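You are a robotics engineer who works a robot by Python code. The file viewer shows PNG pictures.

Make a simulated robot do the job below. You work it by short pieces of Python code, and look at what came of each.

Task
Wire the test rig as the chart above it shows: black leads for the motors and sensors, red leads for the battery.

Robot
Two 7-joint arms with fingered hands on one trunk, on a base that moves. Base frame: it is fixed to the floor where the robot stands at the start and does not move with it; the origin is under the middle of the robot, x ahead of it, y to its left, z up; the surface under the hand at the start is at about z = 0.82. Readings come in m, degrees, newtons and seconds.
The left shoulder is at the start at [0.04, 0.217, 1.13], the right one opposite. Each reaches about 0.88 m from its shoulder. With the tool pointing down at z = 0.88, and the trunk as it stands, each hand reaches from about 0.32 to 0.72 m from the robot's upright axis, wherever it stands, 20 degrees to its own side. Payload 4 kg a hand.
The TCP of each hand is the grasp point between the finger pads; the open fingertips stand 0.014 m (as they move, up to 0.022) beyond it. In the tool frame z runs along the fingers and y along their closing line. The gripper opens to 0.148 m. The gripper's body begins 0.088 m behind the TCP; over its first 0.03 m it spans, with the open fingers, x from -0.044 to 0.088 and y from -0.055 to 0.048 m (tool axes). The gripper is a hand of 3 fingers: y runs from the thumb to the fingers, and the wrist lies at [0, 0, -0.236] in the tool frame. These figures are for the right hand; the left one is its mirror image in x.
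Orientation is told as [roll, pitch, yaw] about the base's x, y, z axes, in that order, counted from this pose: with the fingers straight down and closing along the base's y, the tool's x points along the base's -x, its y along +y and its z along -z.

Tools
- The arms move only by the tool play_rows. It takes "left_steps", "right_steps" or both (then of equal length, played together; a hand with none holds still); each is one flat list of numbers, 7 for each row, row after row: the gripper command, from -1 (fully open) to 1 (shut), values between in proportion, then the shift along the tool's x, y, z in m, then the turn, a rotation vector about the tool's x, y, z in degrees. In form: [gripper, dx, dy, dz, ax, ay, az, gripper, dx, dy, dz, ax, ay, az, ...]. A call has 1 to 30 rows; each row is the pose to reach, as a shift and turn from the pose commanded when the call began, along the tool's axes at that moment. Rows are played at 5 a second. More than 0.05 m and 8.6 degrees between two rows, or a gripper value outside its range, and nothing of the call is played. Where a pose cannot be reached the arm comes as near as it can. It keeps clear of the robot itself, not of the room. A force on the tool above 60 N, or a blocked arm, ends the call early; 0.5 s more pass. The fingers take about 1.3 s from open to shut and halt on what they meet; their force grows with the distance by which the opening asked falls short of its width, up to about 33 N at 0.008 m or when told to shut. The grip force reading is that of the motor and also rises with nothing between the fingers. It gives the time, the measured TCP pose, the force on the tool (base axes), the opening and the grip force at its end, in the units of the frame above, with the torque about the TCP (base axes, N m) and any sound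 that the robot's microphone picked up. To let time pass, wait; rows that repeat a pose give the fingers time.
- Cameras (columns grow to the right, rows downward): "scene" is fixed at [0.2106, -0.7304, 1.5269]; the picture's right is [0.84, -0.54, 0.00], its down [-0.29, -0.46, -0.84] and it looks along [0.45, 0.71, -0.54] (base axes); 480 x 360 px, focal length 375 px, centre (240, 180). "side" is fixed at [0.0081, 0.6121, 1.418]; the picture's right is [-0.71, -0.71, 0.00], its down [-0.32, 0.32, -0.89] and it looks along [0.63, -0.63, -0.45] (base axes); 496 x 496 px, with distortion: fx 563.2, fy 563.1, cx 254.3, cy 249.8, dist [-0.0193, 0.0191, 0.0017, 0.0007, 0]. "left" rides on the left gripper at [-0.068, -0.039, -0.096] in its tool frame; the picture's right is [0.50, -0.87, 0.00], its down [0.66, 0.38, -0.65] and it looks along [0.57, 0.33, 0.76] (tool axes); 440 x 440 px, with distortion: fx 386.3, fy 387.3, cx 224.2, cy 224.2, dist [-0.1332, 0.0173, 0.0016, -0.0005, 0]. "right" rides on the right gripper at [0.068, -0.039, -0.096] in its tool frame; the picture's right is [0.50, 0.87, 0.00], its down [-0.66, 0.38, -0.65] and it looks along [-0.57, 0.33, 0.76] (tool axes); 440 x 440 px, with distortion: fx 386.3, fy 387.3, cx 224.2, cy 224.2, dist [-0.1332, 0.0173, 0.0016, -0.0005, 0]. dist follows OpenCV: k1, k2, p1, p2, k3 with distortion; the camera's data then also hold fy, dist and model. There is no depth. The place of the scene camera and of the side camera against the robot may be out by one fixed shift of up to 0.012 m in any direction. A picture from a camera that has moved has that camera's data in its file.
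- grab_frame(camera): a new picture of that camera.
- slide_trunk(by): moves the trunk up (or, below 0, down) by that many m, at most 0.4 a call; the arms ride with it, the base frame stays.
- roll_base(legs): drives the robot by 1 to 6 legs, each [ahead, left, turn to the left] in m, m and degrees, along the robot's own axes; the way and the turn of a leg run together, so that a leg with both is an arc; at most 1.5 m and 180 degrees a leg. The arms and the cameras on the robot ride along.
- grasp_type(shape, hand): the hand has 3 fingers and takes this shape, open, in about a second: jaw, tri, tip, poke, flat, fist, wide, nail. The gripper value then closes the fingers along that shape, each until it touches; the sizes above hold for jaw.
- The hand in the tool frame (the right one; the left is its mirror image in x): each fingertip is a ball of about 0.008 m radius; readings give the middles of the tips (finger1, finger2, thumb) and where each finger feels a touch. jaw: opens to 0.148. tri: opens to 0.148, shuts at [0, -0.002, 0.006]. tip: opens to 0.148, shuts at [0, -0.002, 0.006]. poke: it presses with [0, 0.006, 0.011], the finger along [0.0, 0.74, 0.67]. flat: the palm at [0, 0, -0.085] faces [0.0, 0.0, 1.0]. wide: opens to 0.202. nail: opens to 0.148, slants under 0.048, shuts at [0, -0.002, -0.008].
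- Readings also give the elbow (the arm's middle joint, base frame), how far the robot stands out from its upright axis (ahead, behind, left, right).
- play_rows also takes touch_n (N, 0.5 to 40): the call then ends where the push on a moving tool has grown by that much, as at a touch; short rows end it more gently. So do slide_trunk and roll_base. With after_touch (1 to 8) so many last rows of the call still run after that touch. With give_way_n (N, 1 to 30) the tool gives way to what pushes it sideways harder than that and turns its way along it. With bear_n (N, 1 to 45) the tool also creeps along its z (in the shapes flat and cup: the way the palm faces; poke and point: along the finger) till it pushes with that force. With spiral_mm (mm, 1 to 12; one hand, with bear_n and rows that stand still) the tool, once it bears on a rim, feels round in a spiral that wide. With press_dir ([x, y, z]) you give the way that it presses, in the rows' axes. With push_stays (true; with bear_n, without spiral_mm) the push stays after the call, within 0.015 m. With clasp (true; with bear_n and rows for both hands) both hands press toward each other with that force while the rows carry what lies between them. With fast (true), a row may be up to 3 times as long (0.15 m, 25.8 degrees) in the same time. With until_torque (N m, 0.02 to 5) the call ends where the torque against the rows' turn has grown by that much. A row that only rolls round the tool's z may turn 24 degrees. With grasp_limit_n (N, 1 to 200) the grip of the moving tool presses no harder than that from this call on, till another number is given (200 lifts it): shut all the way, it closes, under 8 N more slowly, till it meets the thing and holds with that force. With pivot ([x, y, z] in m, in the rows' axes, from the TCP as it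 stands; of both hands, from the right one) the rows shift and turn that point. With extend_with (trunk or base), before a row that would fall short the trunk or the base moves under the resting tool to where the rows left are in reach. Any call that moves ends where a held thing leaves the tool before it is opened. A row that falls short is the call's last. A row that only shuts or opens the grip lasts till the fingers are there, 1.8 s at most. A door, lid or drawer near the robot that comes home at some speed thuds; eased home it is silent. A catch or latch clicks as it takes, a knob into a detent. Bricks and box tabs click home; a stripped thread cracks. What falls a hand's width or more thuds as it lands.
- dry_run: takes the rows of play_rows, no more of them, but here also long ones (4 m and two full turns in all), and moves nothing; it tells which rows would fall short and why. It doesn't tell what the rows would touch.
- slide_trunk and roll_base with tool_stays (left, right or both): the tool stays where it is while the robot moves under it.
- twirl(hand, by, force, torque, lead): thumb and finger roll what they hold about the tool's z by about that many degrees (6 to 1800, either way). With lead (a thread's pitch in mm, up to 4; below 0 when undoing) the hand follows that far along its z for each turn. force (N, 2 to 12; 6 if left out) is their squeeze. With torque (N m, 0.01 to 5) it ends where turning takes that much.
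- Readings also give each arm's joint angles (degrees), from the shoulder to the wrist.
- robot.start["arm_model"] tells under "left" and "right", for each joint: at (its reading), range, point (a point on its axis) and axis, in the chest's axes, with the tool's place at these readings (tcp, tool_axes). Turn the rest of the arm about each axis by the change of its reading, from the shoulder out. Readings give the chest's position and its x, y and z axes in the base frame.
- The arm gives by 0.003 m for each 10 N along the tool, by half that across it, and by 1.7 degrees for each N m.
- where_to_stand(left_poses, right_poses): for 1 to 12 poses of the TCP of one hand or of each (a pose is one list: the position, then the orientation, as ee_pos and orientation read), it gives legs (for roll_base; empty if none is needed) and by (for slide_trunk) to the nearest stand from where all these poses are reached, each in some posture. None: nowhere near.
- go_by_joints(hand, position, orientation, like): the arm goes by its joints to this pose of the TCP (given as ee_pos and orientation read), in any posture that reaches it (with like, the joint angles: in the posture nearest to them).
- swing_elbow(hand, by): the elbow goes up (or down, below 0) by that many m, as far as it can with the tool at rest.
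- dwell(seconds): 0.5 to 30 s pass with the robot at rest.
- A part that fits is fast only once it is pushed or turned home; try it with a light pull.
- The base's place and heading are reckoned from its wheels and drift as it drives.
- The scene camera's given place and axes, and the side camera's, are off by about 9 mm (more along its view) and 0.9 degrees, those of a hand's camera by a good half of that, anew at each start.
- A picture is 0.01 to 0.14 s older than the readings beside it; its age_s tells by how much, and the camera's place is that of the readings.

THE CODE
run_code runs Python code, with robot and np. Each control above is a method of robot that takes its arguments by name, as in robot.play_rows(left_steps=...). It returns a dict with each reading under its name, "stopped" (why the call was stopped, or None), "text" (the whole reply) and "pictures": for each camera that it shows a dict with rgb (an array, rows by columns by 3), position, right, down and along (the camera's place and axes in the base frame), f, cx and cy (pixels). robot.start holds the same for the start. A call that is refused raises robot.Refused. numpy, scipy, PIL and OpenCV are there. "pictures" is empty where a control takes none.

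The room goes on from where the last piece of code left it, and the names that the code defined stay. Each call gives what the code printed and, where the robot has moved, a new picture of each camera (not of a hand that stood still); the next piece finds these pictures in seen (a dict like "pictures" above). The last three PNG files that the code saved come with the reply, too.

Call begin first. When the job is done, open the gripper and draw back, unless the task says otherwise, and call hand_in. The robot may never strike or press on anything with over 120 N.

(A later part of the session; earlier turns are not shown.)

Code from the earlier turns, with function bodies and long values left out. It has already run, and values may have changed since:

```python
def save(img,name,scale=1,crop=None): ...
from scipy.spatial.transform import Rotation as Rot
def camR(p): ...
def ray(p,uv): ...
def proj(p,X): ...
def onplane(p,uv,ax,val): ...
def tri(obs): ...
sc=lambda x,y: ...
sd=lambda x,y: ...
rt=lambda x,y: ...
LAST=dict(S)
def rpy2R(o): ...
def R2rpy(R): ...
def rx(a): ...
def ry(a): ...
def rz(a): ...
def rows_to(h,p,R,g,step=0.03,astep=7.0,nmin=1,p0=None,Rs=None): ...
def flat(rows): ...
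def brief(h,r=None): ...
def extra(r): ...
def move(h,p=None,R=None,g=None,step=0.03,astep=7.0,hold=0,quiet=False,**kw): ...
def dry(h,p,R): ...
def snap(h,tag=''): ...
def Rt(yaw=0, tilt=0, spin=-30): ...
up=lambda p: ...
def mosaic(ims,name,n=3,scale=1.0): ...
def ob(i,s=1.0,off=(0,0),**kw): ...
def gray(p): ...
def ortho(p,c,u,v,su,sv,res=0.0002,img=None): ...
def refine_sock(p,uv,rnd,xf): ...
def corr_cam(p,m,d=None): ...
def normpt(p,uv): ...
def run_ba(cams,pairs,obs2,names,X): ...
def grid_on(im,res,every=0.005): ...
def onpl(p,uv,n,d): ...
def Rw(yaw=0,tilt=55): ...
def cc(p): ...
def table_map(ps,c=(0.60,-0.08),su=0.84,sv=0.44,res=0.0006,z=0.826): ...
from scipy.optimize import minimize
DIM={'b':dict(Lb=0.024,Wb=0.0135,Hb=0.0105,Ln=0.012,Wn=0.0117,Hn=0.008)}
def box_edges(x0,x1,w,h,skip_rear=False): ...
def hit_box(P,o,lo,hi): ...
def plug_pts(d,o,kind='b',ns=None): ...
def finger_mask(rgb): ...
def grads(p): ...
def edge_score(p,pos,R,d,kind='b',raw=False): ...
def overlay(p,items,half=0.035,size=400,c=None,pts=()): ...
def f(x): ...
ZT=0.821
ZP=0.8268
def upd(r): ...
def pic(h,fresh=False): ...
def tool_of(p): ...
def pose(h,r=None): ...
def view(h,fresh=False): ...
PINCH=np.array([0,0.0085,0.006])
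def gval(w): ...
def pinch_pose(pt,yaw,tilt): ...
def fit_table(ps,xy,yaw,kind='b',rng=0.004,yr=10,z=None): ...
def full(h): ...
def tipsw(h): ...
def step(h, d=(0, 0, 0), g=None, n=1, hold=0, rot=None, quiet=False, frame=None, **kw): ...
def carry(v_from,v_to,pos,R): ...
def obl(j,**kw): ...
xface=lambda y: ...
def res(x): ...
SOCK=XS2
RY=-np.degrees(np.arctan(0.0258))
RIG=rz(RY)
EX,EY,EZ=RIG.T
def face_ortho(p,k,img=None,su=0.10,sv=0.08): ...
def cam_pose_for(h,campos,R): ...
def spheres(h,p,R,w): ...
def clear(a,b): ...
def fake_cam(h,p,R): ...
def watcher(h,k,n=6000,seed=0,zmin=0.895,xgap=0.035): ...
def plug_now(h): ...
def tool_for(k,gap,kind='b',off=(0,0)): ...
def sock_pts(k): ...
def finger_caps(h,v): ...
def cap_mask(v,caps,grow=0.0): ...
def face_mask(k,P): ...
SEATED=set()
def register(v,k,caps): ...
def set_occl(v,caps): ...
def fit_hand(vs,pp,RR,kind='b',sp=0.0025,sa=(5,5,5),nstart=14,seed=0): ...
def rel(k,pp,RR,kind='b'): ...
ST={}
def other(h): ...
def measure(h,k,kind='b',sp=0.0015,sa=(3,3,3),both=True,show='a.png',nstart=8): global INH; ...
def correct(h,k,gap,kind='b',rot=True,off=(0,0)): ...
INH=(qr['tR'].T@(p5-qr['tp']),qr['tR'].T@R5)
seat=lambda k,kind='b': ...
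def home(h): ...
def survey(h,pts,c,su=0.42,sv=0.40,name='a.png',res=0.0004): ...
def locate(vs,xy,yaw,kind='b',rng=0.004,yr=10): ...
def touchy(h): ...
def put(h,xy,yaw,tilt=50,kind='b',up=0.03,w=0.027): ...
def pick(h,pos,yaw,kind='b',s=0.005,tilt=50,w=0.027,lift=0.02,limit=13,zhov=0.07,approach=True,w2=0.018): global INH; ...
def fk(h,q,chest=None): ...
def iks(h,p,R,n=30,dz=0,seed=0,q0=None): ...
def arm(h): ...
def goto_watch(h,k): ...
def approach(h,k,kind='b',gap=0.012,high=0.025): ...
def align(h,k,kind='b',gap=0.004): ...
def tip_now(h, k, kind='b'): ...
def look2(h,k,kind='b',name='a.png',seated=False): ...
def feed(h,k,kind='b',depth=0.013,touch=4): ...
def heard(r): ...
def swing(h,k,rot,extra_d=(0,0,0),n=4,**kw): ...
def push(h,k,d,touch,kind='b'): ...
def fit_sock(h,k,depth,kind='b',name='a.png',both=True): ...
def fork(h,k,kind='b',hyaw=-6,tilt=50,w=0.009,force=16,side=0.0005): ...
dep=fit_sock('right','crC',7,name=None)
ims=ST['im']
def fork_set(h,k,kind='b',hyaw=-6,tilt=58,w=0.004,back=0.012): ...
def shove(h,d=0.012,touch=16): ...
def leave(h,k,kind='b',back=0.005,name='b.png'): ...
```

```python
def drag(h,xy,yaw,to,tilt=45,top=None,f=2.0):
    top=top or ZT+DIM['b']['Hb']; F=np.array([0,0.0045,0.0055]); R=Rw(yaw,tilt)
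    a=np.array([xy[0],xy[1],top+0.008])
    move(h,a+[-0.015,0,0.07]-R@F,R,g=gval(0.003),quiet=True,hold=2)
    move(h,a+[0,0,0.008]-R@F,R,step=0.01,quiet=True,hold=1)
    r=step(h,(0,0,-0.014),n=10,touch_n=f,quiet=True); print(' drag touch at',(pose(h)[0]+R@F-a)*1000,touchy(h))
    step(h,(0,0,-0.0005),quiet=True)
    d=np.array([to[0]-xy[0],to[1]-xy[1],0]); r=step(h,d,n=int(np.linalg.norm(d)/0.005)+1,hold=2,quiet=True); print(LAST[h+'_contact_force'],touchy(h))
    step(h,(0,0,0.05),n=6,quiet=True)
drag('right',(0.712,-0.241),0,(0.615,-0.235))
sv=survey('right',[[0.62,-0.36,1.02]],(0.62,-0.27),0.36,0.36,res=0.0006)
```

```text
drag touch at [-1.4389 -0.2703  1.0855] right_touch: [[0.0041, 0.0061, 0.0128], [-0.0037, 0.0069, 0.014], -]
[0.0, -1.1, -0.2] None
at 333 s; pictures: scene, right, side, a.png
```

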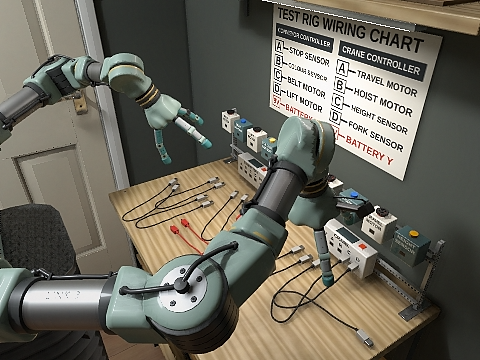

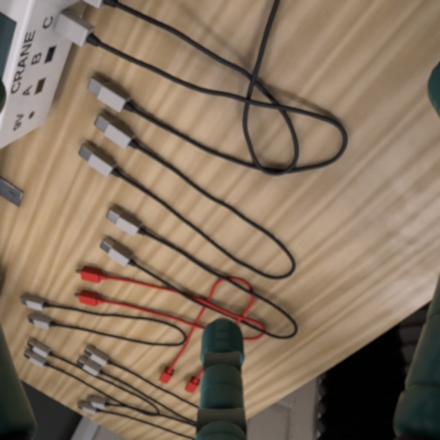

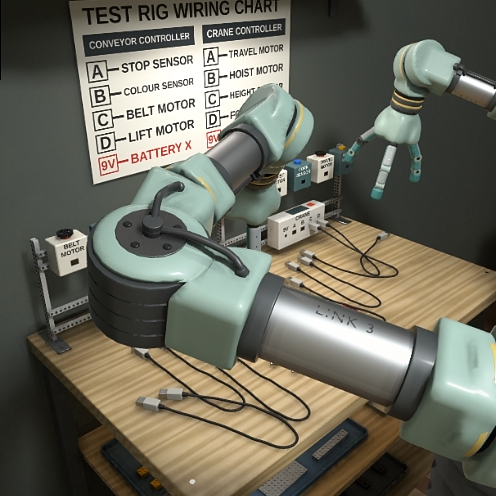

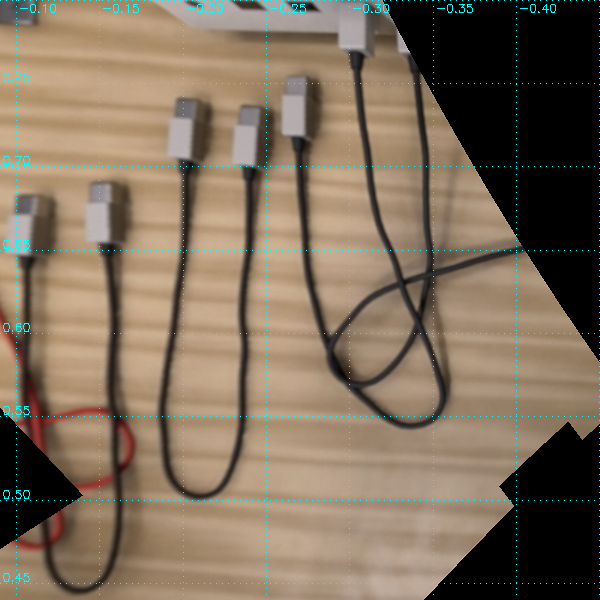

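```python
pos,yaw,vv=locate(sv,(0.716,-0.241),-3)
ok=pick('right',pos,yaw,s=0.005,tilt=42,w=0.024)
if ok:
    move('right',*pinch_pose([0.60,-0.235,0.85],-3,42),step=0.008,quiet=True)
    put('right',(0.60,-0.235),-3,tilt=42,up=0.05)
    ps=[];move('right',[0.62,-0.36,1.02],Rt(0,15,90),g=-1,hold=1,quiet=True); sv=[cc(pic('right'))]
    save(table_map([pic('right')],(0.60,-0.27),0.36,0.40,0.0006),'b.png')
```

```text
located [ 0.699  -0.2397  0.8267] -6.1 483 1
 located [ 0.7021 -0.2413  0.8267] -5.8 298 1
 down [-2.1101  1.5144  2.856 ] right_touch: [-, [-0.0125, 0.013, 0.015], -]
 located [ 0.7004 -0.2408  0.8267] -5.5 350 1
 pinch in plug frame [4.4994 0.9766 2.9172]
 down2 right_touch: [[0.0097, 0.0095, 0.0147], [-0.01, 0.0105, 0.0118], -] [-0.1, -0.3, 3.4]
right t 348.6 pos [0.7074, -0.2431, 0.8571] ori [-41.6, -0.1, 84.1] F [0.0, 0.1, 0.1] w 0.0071 gf 13.1 stop None
  [[0.0117, 0.005, 0.0043], [-0.012, 0.0047, 0.0049], [0.0004, -0.0042, 0.0019]] right_touch: [[0.007, 0.005, 0.0043], [-0.0075, 0.0042, 0.0051], [-0.0002, -0.0001, 0.0074]]
 in hand 177.6 [0.2, -0.9, -0.9, 1.4, 1.4, -1.0]
 put [1.3197 0.0686 4.1778] right_touch: [[0.0067, 0.0061, 0.0056], [-0.0065, 0.006, 0.0056], [-0.0003, 0.0002, 0.008]]
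at 362 s; pictures: scene, side, a.png, b.png
```

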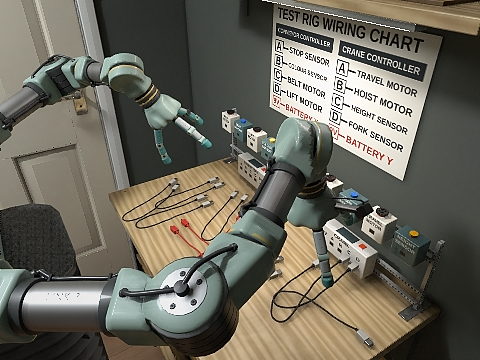

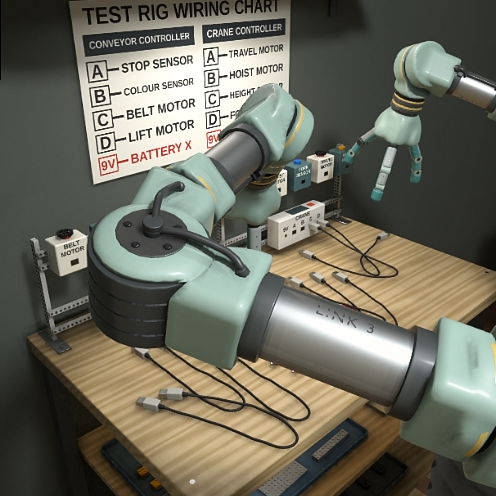

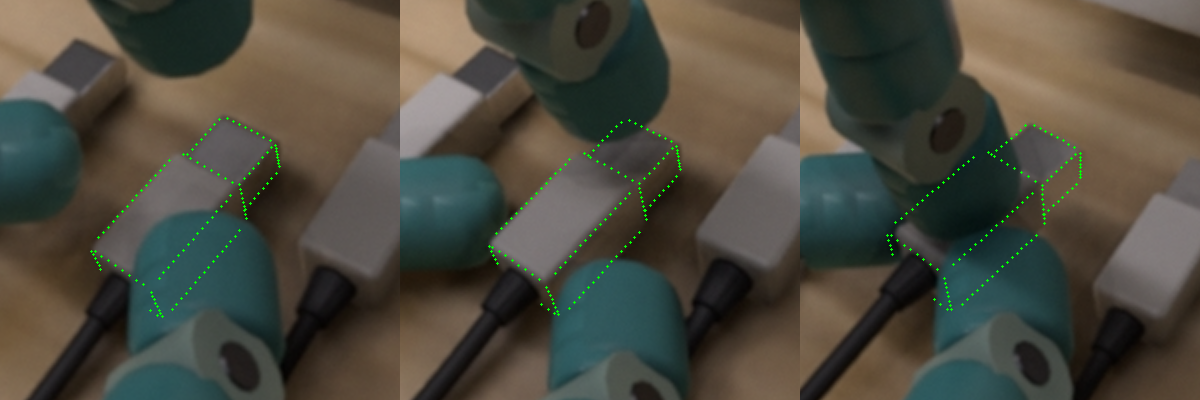

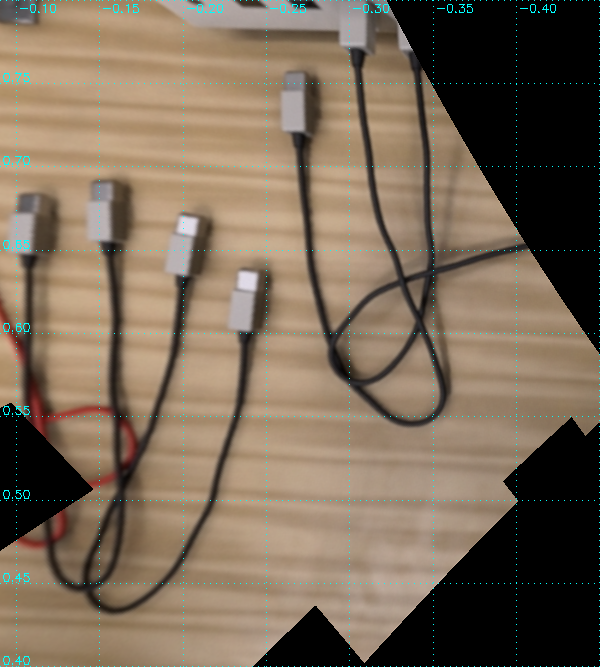

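```python
def look_down(h,p,c,su=0.36,sv_=0.40,res=0.0006,name='b.png'):
    move(h,p,Rt(0,15,90),g=-1,hold=1,quiet=True); save(table_map([pic(h)],c,su,sv_,res),name); return [cc(pic(h))]
pos,yaw,vv=locate(sv,(0.736,-0.270),0)
ok=pick('right',pos,yaw,s=0.006,tilt=48)
if ok:
    move('right',*pinch_pose([0.70,-0.275,0.90],0,48),step=0.01,quiet=True,touch_n=5)
    move('right',*pinch_pose([0.57,-0.43,0.89],-75,48),step=0.01,astep=4,quiet=True,touch_n=5)
    put('right',(0.565,-0.44),-80,tilt=48,up=0.06); arm('right')
    sv=survey('right',[[0.60,-0.52,1.03],[0.60,-0.36,1.04]],(0.60,-0.31),0.46,0.40,res=0.0006,name='b.png')
```

```text
located [ 0.7196 -0.2695  0.8267] 0.3 483 1
 located [ 0.7203 -0.2669  0.8267] -0.7 309 1
 down [ 0.5706 -1.219   3.2168] right_touch: [[0.0198, 0.0154, 0.0121], [-0.0207, 0.017, 0.0104], -]
 located [ 0.7198 -0.269   0.8267] 0.1 408 1
 pinch in plug frame [7.1476 0.7459 3.2651]
 down2 right_touch: [[0.0133, 0.0132, 0.0106], [-0.0155, 0.0129, 0.0101], -] [0.0, -1.0, 1.7]
right t 378.1 pos [0.7264, -0.2707, 0.8565] ori [-48.0, 0.2, 89.6] F [0.0, -0.4, -0.7] w 0.0079 gf 13.1 stop None
  [[0.0122, 0.0059, 0.005], [-0.0136, 0.0062, 0.0049], [-0.0001, -0.0039, 0.0028]] right_touch: [[0.0068, 0.0057, 0.0042], [-0.0064, 0.0067, 0.0054], [-0.0003, 0.0004, 0.0071]]
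 in hand 199.3 [1.5, -0.2, -0.2, 0.4, -0.6, 1.3]
 put [-1.4928  1.126   2.668 ] right_touch: [[0.0071, 0.0063, 0.0051], [-0.0073, 0.0063, 0.005], [0.0001, 0.0, 0.0081]]
right [91.6, 44.5, -98.9, 92.2, 108.4, -143.9, -0.2] elbow [0.3242, -0.4511, 1.0998]
at 405 s; pictures: scene, right, side, a.png, b.png
```

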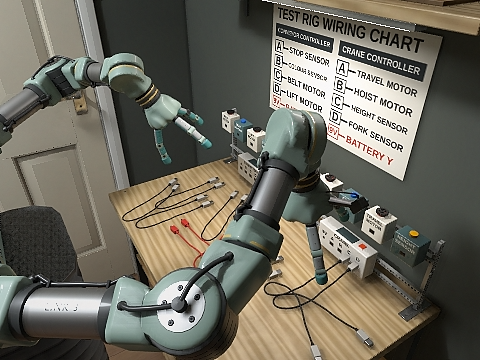

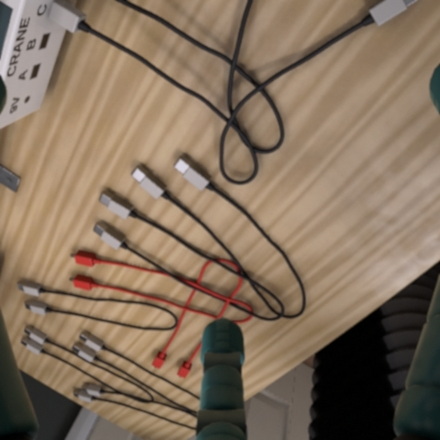

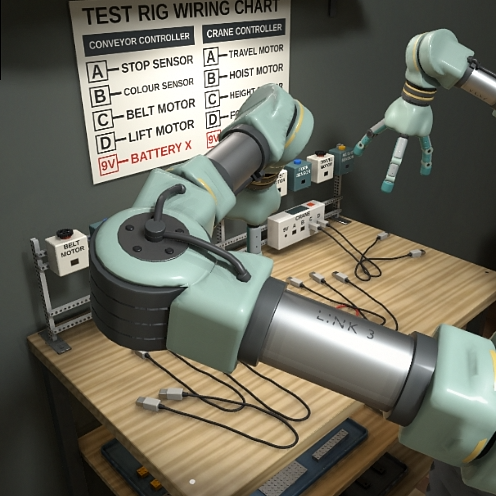

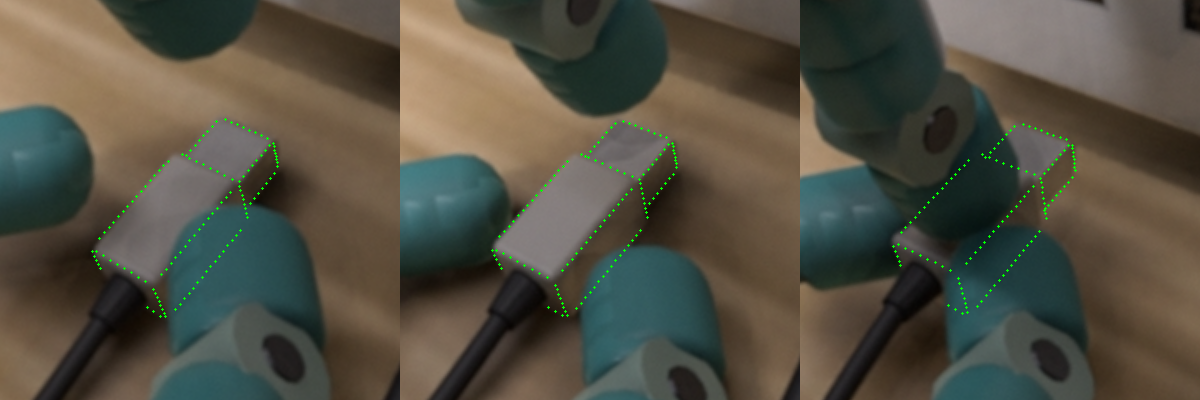

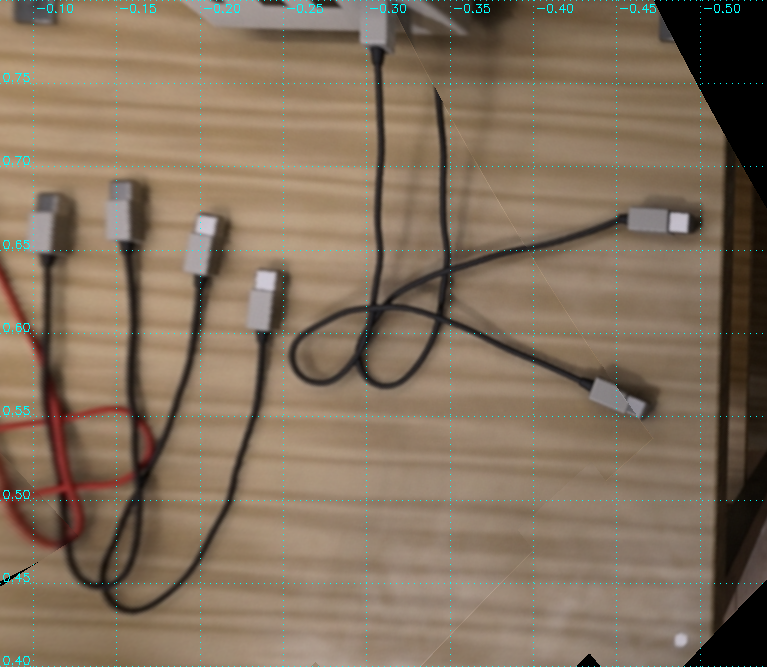

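```python
def pick(h,pos,yaw,kind='b',s=0.005,tilt=48,w=0.026,lift=0.02,limit=14,zhov=0.07,approach=True,w2=0.018,dyaw=0,name='a.png',emax=0.0085):
    global INH
    d=DIM[kind]; ims=[]; cen=lambda:(pos+rz(yaw)@[d['Lb']*0.7,0,0])[:2]
    pk=pos+rz(yaw)@[s,0,0]; pk[2]=ZP
    if approach:
        move(h,*pinch_pose(pk+[0,0,zhov]-rz(yaw)@[0.02,0,0],yaw+dyaw,tilt),g=gval(w),quiet=True,hold=1)
    r=move(h,*pinch_pose(pk+[0,0,0.019],yaw+dyaw,tilt),g=gval(w),step=0.008,hold=2,quiet=True,touch_n=5)
    if r['stopped']: return False
    v=view(h); p2,y2,_=locate([v],cen(),yaw,kind,0.003,5); ims.append(overlay(v,[(p2,rz(y2),d,kind)],0.035,300))
    if np.linalg.norm(p2-pos)>0.006: print('plug moved?'); mosaic(ims,name,3); return False
    pos=p2 if np.linalg.norm(p2-pos)>0.0025 else (pos+p2)/2; yaw=(yaw+y2)/2
    pk=pos+rz(yaw)@[s,0,0]; pk[2]=ZP
    p,R=pinch_pose(pk+[0,0,0.010],yaw+dyaw,tilt); move(h,p,R,step=0.004,hold=1,quiet=True)
    r=step(h,(0,0,-0.012),n=8,touch_n=2.5,quiet=True); t1=touchy(h)
    v=view(h); p2,y2,_=locate([v],cen(),yaw,kind,0.003,5); ims.append(overlay(v,[(p2,rz(y2),d,kind)],0.035,300))
    e=(v['tp']+v['tR']@PINCH-p2)@rz(y2); print(' pinch in plug frame',(e*1000).round(1),t1)
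    if abs(e[1])>0.004 or abs(e[0]-s)>0.0045 or e[2]>emax: print('bad place'); mosaic(ims,name,3); return False
    step(h,rz(y2)@[s-e[0],-e[1],0.001],n=2,hold=1,quiet=True)
    step(h,g=gval(w2),hold=3,quiet=True)
    r=step(h,(0,0,-0.007),n=7,touch_n=3,quiet=True); print(' down2',touchy(h))
    step(h,(0,0,-0.001),g=1.0,hold=4,grasp_limit_n=limit,quiet=True)
    step(h,(0,0,lift),n=int(lift/0.004)+1,hold=2,quiet=True); print(' held w',LAST[h+'_width'],LAST[h+'_finger_force'],LAST[h+'_fingertips'],touchy(h))
    Rp=Rw(0,tilt).T@rz(-dyaw/2)@ry(4); INH=(PINCH+Rw(0,tilt).T@[-s+0.0015,0,0.0],Rp)
    v=view(h); set_occl(v,finger_caps(h,v))
    p5,R5,info=fit_hand([v],v['tp']+v['tR']@INH[0],v['tR']@INH[1],kind,0.001,(3,4,3),6)
    print(' in hand',float(info[0][0]),info[0][1])
    INH=(v['tR'].T@(p5-v['tp']),v['tR'].T@R5)
    ims.append(overlay(v,[(p5,R5,d,kind)],0.035,300)); mosaic(ims,name,3)
    return LAST[h+'_width']>0.002
pos,yaw,vv=locate(sv,(0.616,-0.239),-8)
ok=pick('right',pos,yaw,s=0.004,tilt=44,dyaw=-6,name='b.png')
if ok and LAST['right_width']>0.0055:
    goto_watch('left','crB')
    if approach('right','crB'): align('right','crB')
```

```text
located [ 0.6024 -0.2381  0.8267] -7.9 1075 2
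 located [ 0.5999 -0.2369  0.8267] -7.6 336 1
 located [ 0.6016 -0.2378  0.8267] -7.5 372 1
 pinch in plug frame [4.1 0.4 3. ] right_touch: [-, [-0.0142, 0.0141, 0.0145], -]
 down2 right_touch: [[0.0108, 0.0112, 0.014], [-0.0102, 0.0109, 0.0138], -]
 held w 0.0069 13.6 [[0.0121, 0.0048, 0.0056], [-0.0124, 0.0048, 0.0052], [0.001, -0.0043, 0.0027]] right_touch: [[0.0066, 0.0041, 0.0041], [-0.0078, 0.0054, 0.0052], [0.0002, -0.0002, 0.0072]]
 in hand 197.9 [0.9, -1.2, -0.8, 1.5, 2.7, -2.0]
crB cost 1.46 [ -0.0979   0.127    0.098   67.3525  54.2561 102.2402] cam-T [-0.1227  0.2485  0.0934] uv [285.7003  45.4747]
right t 435.6 pos [0.7296, -0.2955, 0.8791] ori [-50.9, 1.3, 87.7] F [0.3, -0.7, -0.4] w 0.007 gf 13.7 stop None
 ncc [0.91, 0.82] sh [[0.4, -1.0, -0.2], [1.0, 0.2, 0.9]] fit [(365.0, [-0.3, -0.0, -1.4, -1.3, 1.8, -3.8]), (365.0, [-0.3, -0.0, -1.4, -1.3, 1.8, -3.8])]
 tip [-10.95  -0.25  -2.36] ang [-1.4  1.6 -3.6]
right t 436.7 pos [0.7335, -0.2979, 0.8815] ori [-52.7, -0.1, 91.0] F [-0.2, 0.1, 0.7] w 0.0066 gf 14.4 stop None
 ncc [0.87, 0.78] sh [[0.6, -0.1, 0.5], [1.1, 0.3, 0.8]] fit [(408.8, [0.9, 0.1, -0.4, 0.8, -0.4, -3.4]), (408.8, [0.9, 0.1, -0.4, 0.7, -0.4, -3.3])]
 tip [-5.26 -1.1   0.67] ang [ 0.8 -0.6 -3.7]
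at 437 s; pictures: scene, right, left, side, b.png, a.png
```

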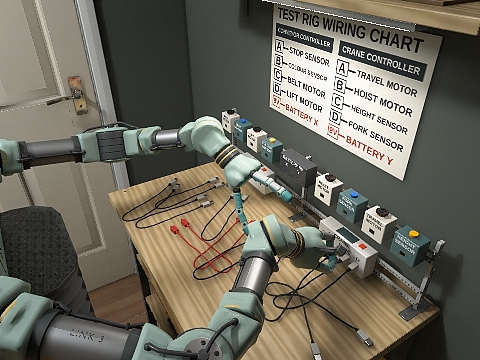

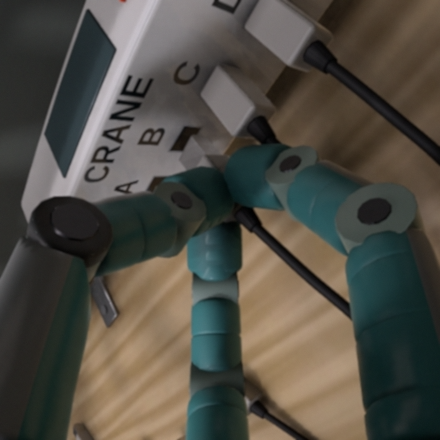

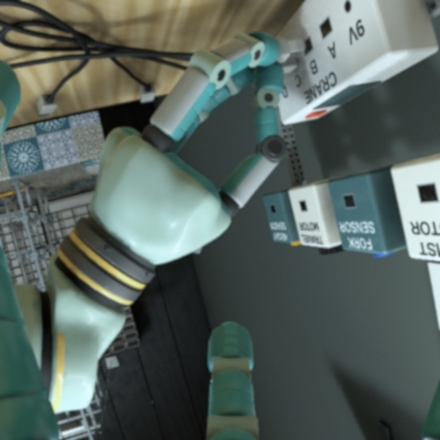

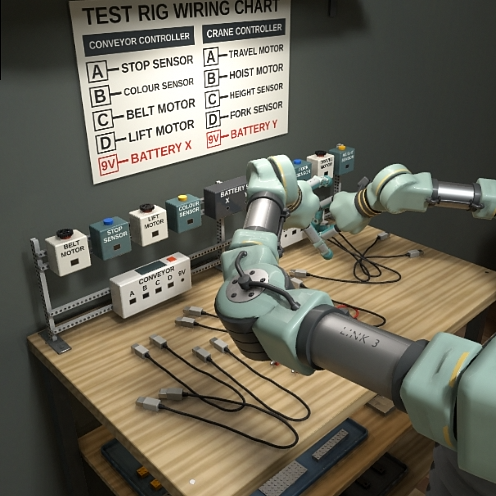

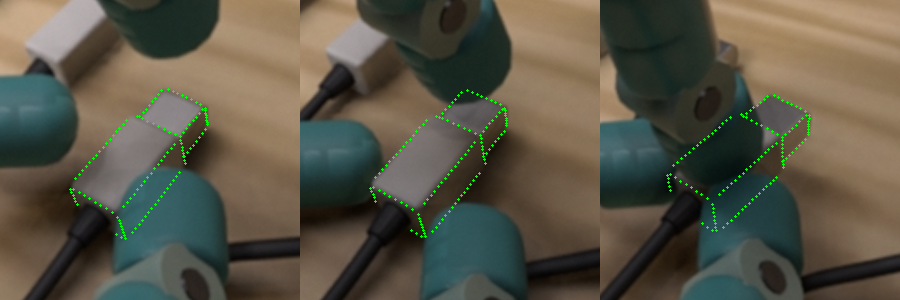

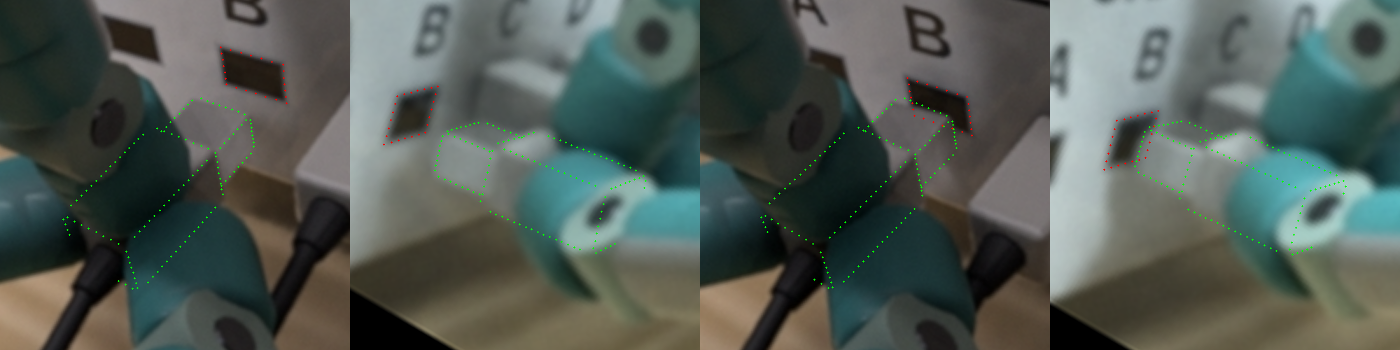

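```python
_pp_old=plug_pts
def plug_pts(d,o,kind='b',ns=None):
    P,T,vis=_pp_old(d,o,kind)
    a=np.array([0,-o[2],o[1]]);a=a/np.linalg.norm(a); r0,r1,L=d.get('boot',(0.0035,0.0024,0.0085))
    t=np.linspace(0.2,0.92,10)[:,None]; Ps=[P];Ts=[T];V=[vis];e=0.0002
    for s in(-1,1):
        A=s*a*r0;B=s*a*r1+[-L,0,0]; Q=A+(B-A)*t; Ps.append(Q);Ts.append(np.tile((B-A)/np.linalg.norm(B-A),(10,1)))
        V.append(~hit_box(Q,o,[e,-d['Wb']/2+e,-d['Hb']/2+e],[d['Lb']-e,d['Wb']/2-e,d['Hb']/2-e]))
    return np.vstack(Ps),np.vstack(Ts),np.concatenate(V)
def fit_hand(vs,pp,RR,kind='b',sp=0.0025,sa=(5,5,5),nstart=14,seed=0):
    d=DIM[kind]; c0=np.array([d['Lb']+d['Ln']/2,0,0]); rng=np.random.default_rng(seed); piv=np.array([0.006,0,0])
    mid=vs[0]['tp']+vs[0]['tR']@vs[0]['tips'][:2].mean(0)
    def mk(x):
        R=RR@Rot.from_rotvec(x[3:]*3,degrees=True).as_matrix(); return pp+RR@(c0+x[:3]/1000)-R@c0,R
    def f(x):
        p,R=mk(x); e=(p+R@piv-pp-RR@piv)/sp
        return -sum(edge_score(v,p,R,d,kind) for v in vs)+3*(e@e+((x[3:]*3/np.array(sa))**2).sum()+((mid-p)@R[:,1]/0.0007)**2)
    Xs=rng.normal(size=(700,6))*np.array([1.5,1.8,1.8,*(np.array(sa)/3)]); Xs[0]=0
    Xs=Xs[np.argsort([f(x) for x in Xs])[:nstart]]
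    nm=lambda x,n,s:minimize(f,x,method='Nelder-Mead',options=dict(maxfev=n,xatol=0.02,fatol=0.02,initial_simplex=x+np.vstack([np.zeros(6),np.eye(6)*s])))
    ss=sorted([nm(x,150,0.7) for x in Xs],key=lambda s:s.fun)[:3]
    ss=sorted([nm(s.x,300,0.4) for s in ss],key=lambda s:s.fun)
    p,R=mk(ss[0].x); ST['mid']=(mid-p)@R*1000
    return (p,R,[(round(-s.fun,1),np.round(s.x*[1,1,1,3,3,3],1).tolist()) for s in ss])
measure('right','crB',sa=(4,4,5)); print(ST['mid'])
```

```text
ncc [0.88, 0.78] sh [[0.6, -0.1, 0.5], [1.1, 0.3, 0.8]] fit [(490.2, [0.2, 0.1, -0.1, 2.6, -2.9, 5.5]), (490.2, [0.3, 0.2, -0.2, 2.5, -2.8, 5.5])]
 tip [-5.   -0.45  0.86] ang [ 3.3 -3.6  1.7]
[ 2.7136 -0.4051  5.6316]
at 437 s; pictures: a.png
```

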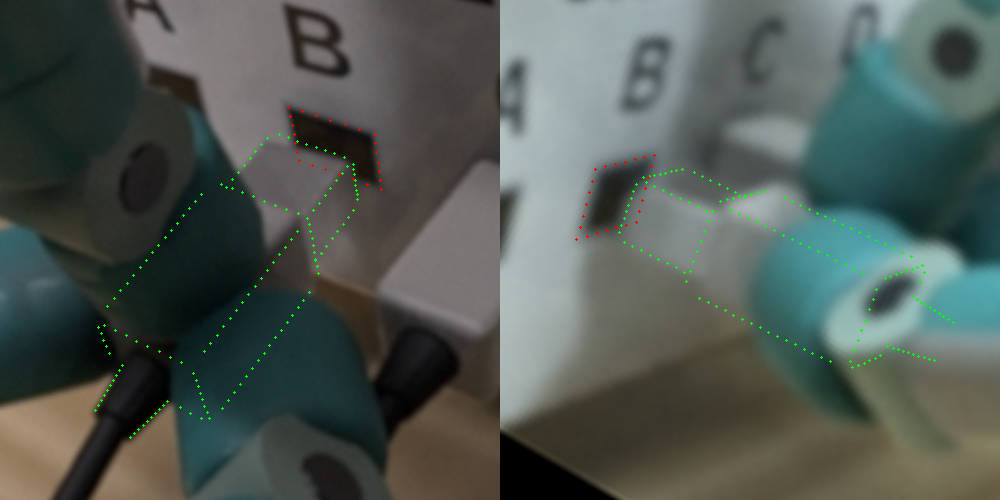

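```python
def correct(h,k,gap,kind='b',rot=True,off=(0,0),lean=0):
    d=DIM[kind]; L=np.array([d['Lb']+d['Ln'],0,0])
    Rn=rz(lean)@(RIG if rot else ST['R']); A=Rn@ST['R'].T
    tip=ST['p']+ST['R']@L; tipn=SOCK[k]-EX*gap+EY*off[0]+EZ*off[1]
    dp=tipn+A@(ST['tp']-tip)-ST['tp']; a=Rot.from_matrix(A).as_rotvec(degrees=True)
    n=int(max(2,np.ceil(np.linalg.norm(dp)/0.004),np.ceil(np.linalg.norm(a)/2)))
    return step(h,dp,n=n,hold=2,rot=a,quiet=True)
def feed(h,k,kind='b',depth=0.013,touch=4,lean=0,off=(0,0)):
    ST['off']=ST['tp']-(pose(h)[0]+np.array(LAST[h+'_ee_pos']))/2
    correct(h,k,0.003,kind,rot=False,lean=lean,off=off)
    r=step(h,EX*(0.003+depth),n=int((0.003+depth)/0.001),touch_n=touch,quiet=True)
    t=tip_now(h,k,kind)
    print(' fed to',t.round(1),'F',LAST[h+'_contact_force'],'stopped' if r['stopped'] else '',heard(r),touchy(h)); return t[0],r
feed('right','crB',lean=-5,off=(0.0003,0)); look2('right','crB')
```

```text
fed to [3.9 1.  0.1] F [1.2, -1.2, 0.0] stopped [] right_touch: [[0.0064, 0.0052, 0.0051], [-0.0078, 0.0049, 0.0049], [0.0002, 0.0021, 0.0066]]
at 440 s; pictures: scene, right, side, a.png
```

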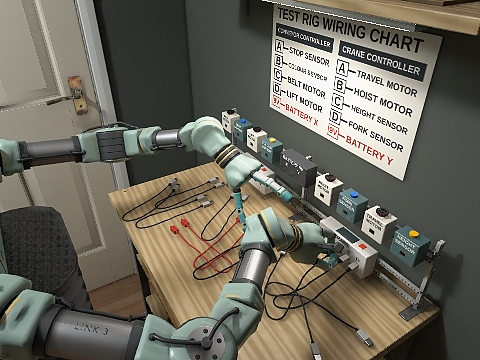

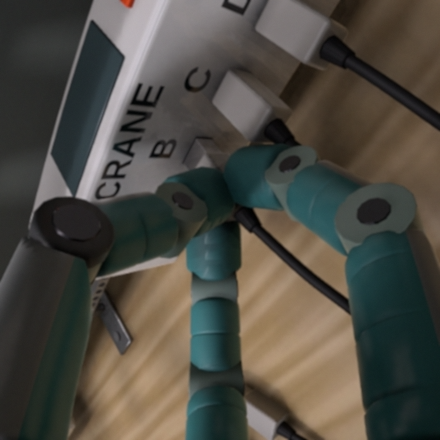

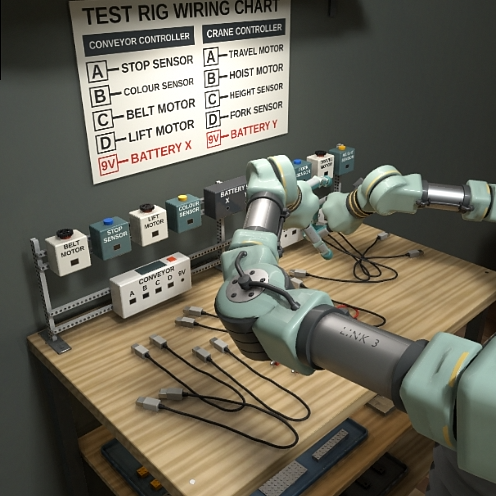

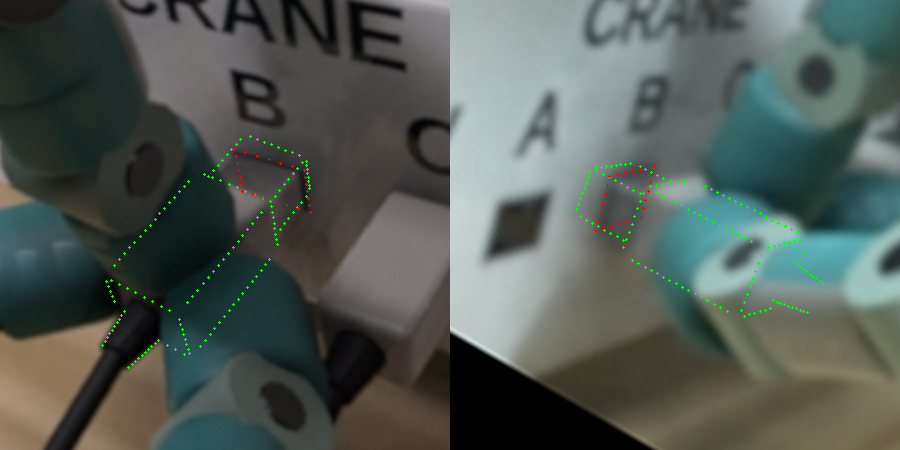

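```python
print(LAST['right_fingertips'],LAST['right_width'])
swing('right','crB',[0,0,3],extra_d=EZ*0.0005); print(LAST['right_contact_force'],LAST['right_torque'])
push('right','crB',0.008,5); print(LAST['right_torque'],LAST['right_fingertips']); look2('right','crB')
```

```text
[[0.011, 0.004, 0.0052], [-0.0124, 0.0048, 0.0052], [0.0, -0.0033, 0.0023]] 0.0057
[-0.4, -0.1, -0.4] [-0.02, -0.03, -0.04]
 pushed to [6.4 1.3 0.8] F [-1.1, -0.4, 0.8] stopped [] right_touch: [[0.0061, 0.0042, 0.0056], [-0.0077, 0.0057, 0.0054], [0.0001, 0.0013, 0.0059]]
[-0.06, 0.02, -0.06] [[0.011, 0.004, 0.0052], [-0.0134, 0.0046, 0.0056], [0.0003, -0.0023, 0.0034]]
at 444 s; pictures: scene, side, a.png
```

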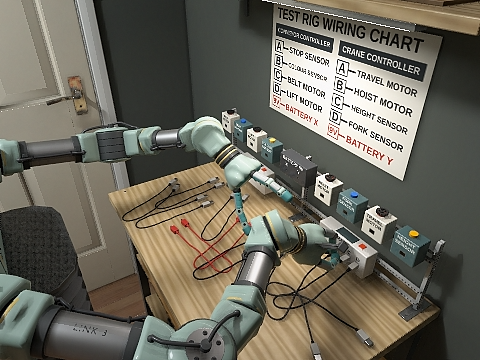

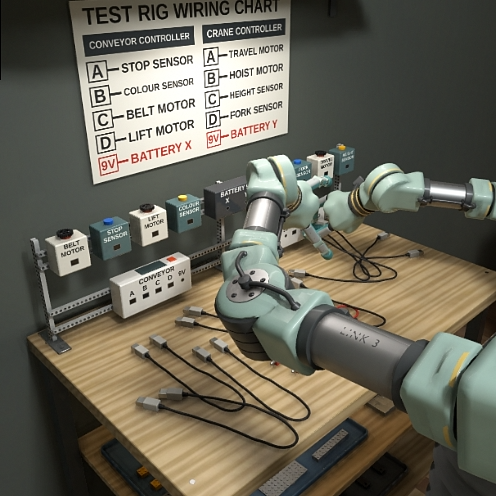

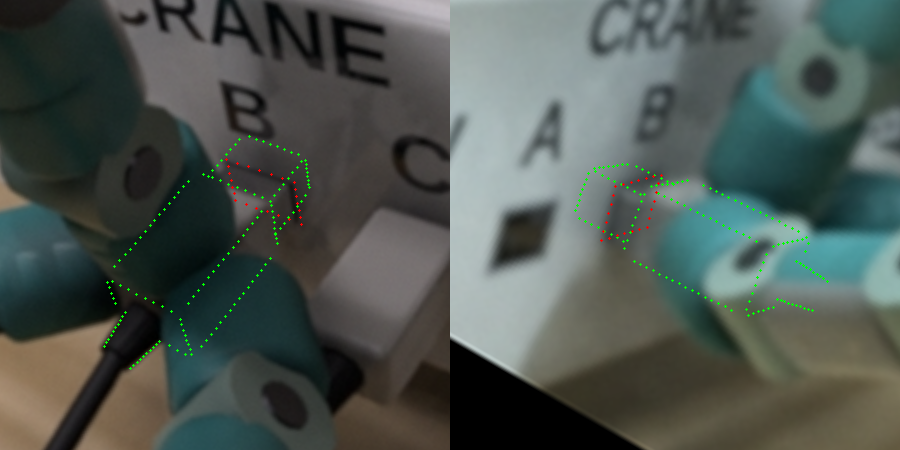

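```python
def letgo(h,k,kind='b',dep=6,back=0.016):
    step(h,-EX*0.0005,n=1,hold=1,quiet=True)
    step(h,(0,0,0),g=gval(0.018),hold=3,quiet=True)
    step(h,-EX*back+EZ*0.001,n=8,hold=1,quiet=True); print(' let go',LAST[h+'_contact_force'],touchy(h))
    return fit_sock(h,k,dep,kind,name=None)
def home_it(h,k,kind='b',hyaw=-6,dep=6):
    dep=letgo(h,k,kind,dep); ims=ST['im']
    if dep<3: mosaic(ims,'a.png',2); print('too shallow'); return False
    fork_set(h,k,kind,hyaw=hyaw)
    # bring the rear on to the socket's axis while pushing
    e=RIG.T@(SOCK[k]+EZ*0.0005-ST['fa']); 
    r=step(h,EX*0.002+EY*e[1]*0.85+EZ*e[2]*0.8,n=4,quiet=True,touch_n=12)
    r=shove(h,0.011+max(0,(9-dep)/1000),16)
    ok=bool(heard(r))
    mosaic(ims,'a.png',2,0.7)
    return ok
ok=home_it('right','crB')
if ok: leave('right','crB',back=0.007)
else: look2('right','crB',seated=True,name='b.png')
```

```text
let go [0.7, -0.1, -0.3] None
 in socket: depth 5.3 pitch -0.9 yaw -0.9 roll -1.7 ncc [0.92, 0.79]
 fork set [-2.2, 0.2, 0.4] 4.8 [[0.0083, 0.0036, 0.0043], [-0.0095, 0.0046, 0.0051], [0.0002, -0.0083, 0.0041]] right_touch: [[0.0028, 0.0008, 0.0069], [-0.0035, 0.0022, 0.0075], [-0.0019, -0.0078, 0.0123]]
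  >> heard: snap
 shove [ 9.3 -0.5  1.4] [-15.3, 1.1, 4.1]  ['heard: snap'] [[0.0083, 0.0036, 0.0043], [-0.0085, 0.0082, 0.0054], [0.0004, -0.0045, 0.0014]] right_touch: [[0.0031, 0.0033, 0.0075], [-0.0049, 0.0064, 0.0101], [0.0009, -0.0024, 0.009]]
 eased [-3.1, 1.8, 0.1]
 left [0.7, -0.3, -0.8] None
 in socket: depth 11.3 pitch 0.3 yaw 1.5 roll -3.8 ncc [0.92, 0.81]
at 463 s; pictures: scene, right, side, a.png, b.png
```

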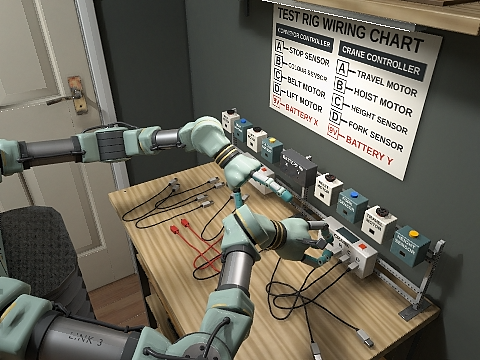

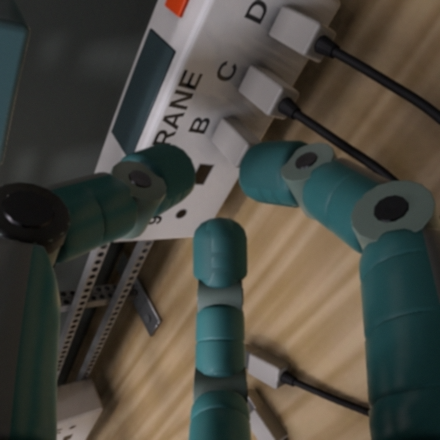

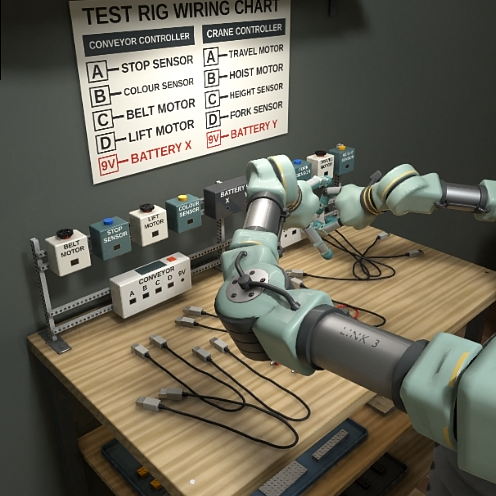

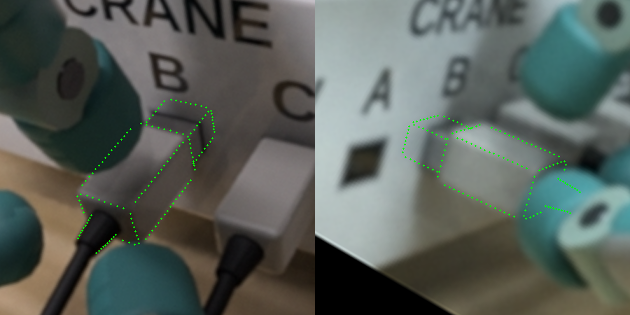

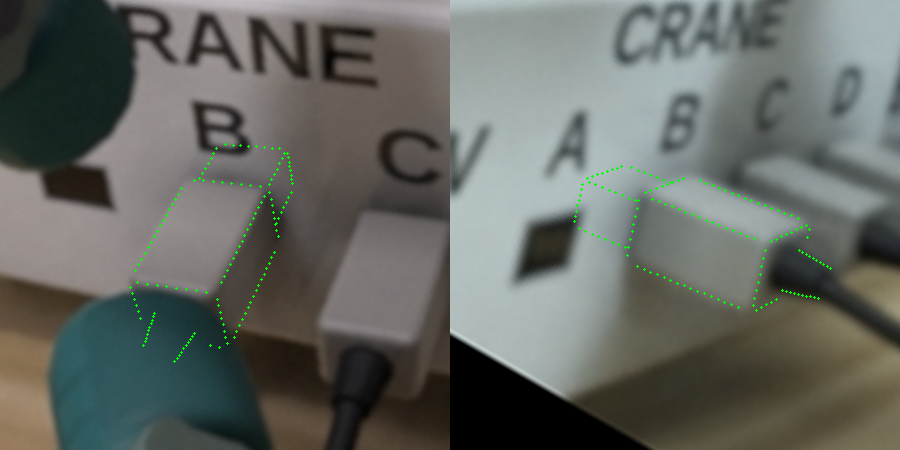

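```python
home('left')
move('right',[0.66,-0.32,1.0],Rw(0,45),quiet=True)
sv=survey('right',[[0.62,-0.38,1.03],[0.57,-0.22,1.05]],(0.59,-0.17),0.52,0.40,res=0.0006)
```

```text
at 470 s; pictures: scene, right, left, side, a.png
```

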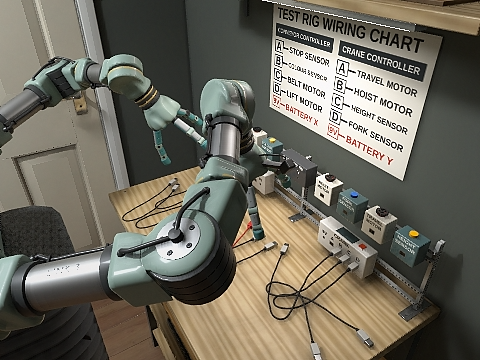

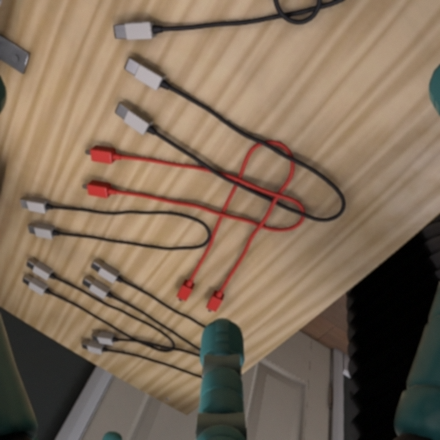

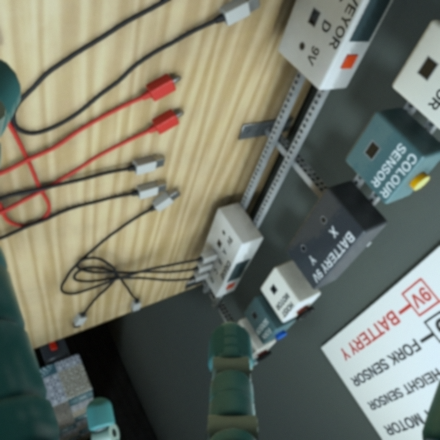

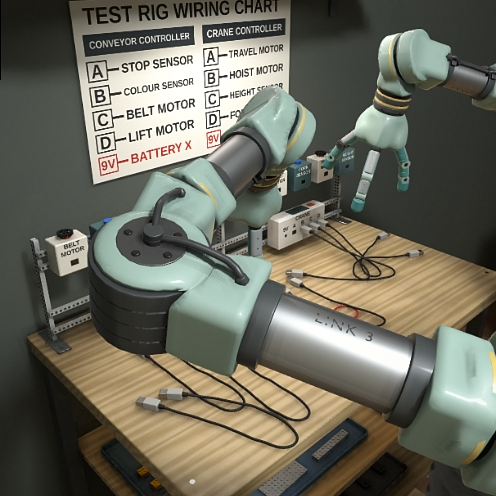

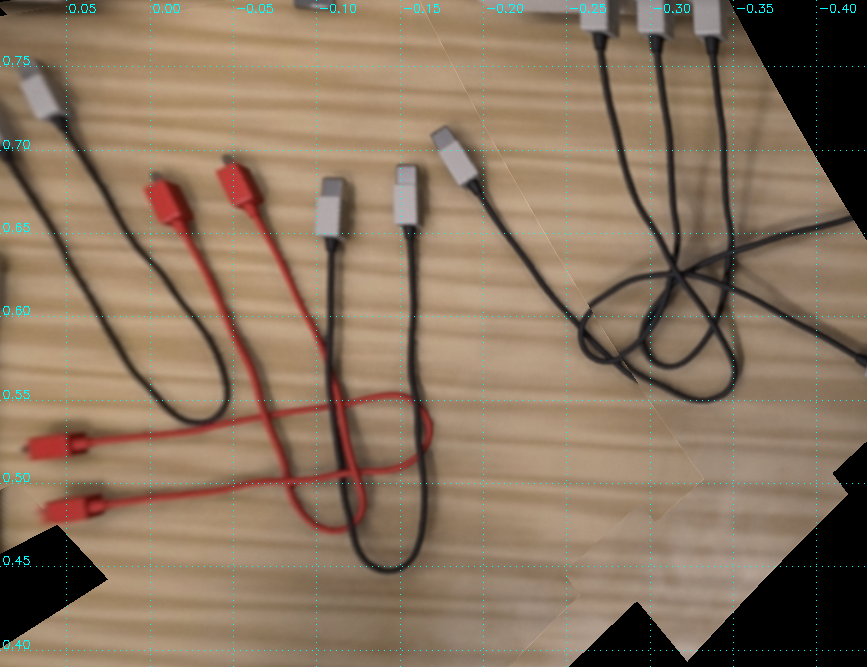

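```python
pos,yaw,vv=locate(sv,(0.670,-0.153),0)
ok=pick('right',pos,yaw,s=0.004,tilt=48,dyaw=-3,name='b.png')
if ok and LAST['right_width']>0.0055:
    move('right',*pinch_pose([0.68,-0.24,0.89],0,48),step=0.01,quiet=True,touch_n=5)
    goto_watch('left','crA')
    if approach('right','crA'): align('right','crA')
```

```text
located [ 0.6547 -0.1562  0.8267] 1.7 1166 2
 located [ 0.6543 -0.1571  0.8267] 0.5 350 1
 located [ 0.6551 -0.1548  0.8267] 0.4 452 1
 pinch in plug frame [ 3.2 -0.3  4. ] right_touch: [[0.0167, 0.0143, 0.0138], [-0.0199, 0.0159, 0.0119], -]
 down2 right_touch: [[0.0137, 0.0122, 0.0113], [-0.0163, 0.0144, 0.0093], -]
 held w 0.0074 14.0 [[0.0121, 0.0064, 0.0048], [-0.0123, 0.0058, 0.0049], [0.0005, -0.0042, 0.0031]] right_touch: [[0.0073, 0.006, 0.0041], [-0.0069, 0.0067, 0.0054], [-0.0003, 0.0005, 0.0076]]
 in hand 287.1 [-0.4, -1.6, -0.7, 0.5, -0.6, -2.8]
crA cost 1.44 [ -0.0961   0.123    0.0974  69.3567  54.2106 105.7249] cam-T [-0.1212  0.2443  0.0918] uv [293.1449  45.6412]
right t 499.9 pos [0.7306, -0.267, 0.8831] ori [-51.3, 0.2, 89.3] F [-0.3, 0.0, 1.1] w 0.0068 gf 13.9 stop None
 ncc [0.91, 0.76] sh [[0.1, -0.8, -0.4], [1.5, 0.5, 0.9]] fit [(452.6, [0.2, -0.2, -1.6, 1.3, 1.9, -1.1]), (452.6, [0.2, -0.2, -1.5, 1.3, 1.9, -1.1])]
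 tip [-12.28  -0.43   0.23] ang [ 1.6  2.1 -1.6]
 ncc [0.87, 0.67] sh [[0.3, -0.6, -0.2], [1.5, 0.5, 0.8]] fit [(467.4, [1.4, 0.1, -0.9, 0.7, 0.7, -0.9]), (467.4, [1.4, 0.1, -0.9, 0.9, 0.6, -1.0])]
 tip [-4.42 -0.19 -1.41] ang [ 0.5  0.6 -0.7]
at 501 s; pictures: scene, right, left, side, b.png, a.png
```

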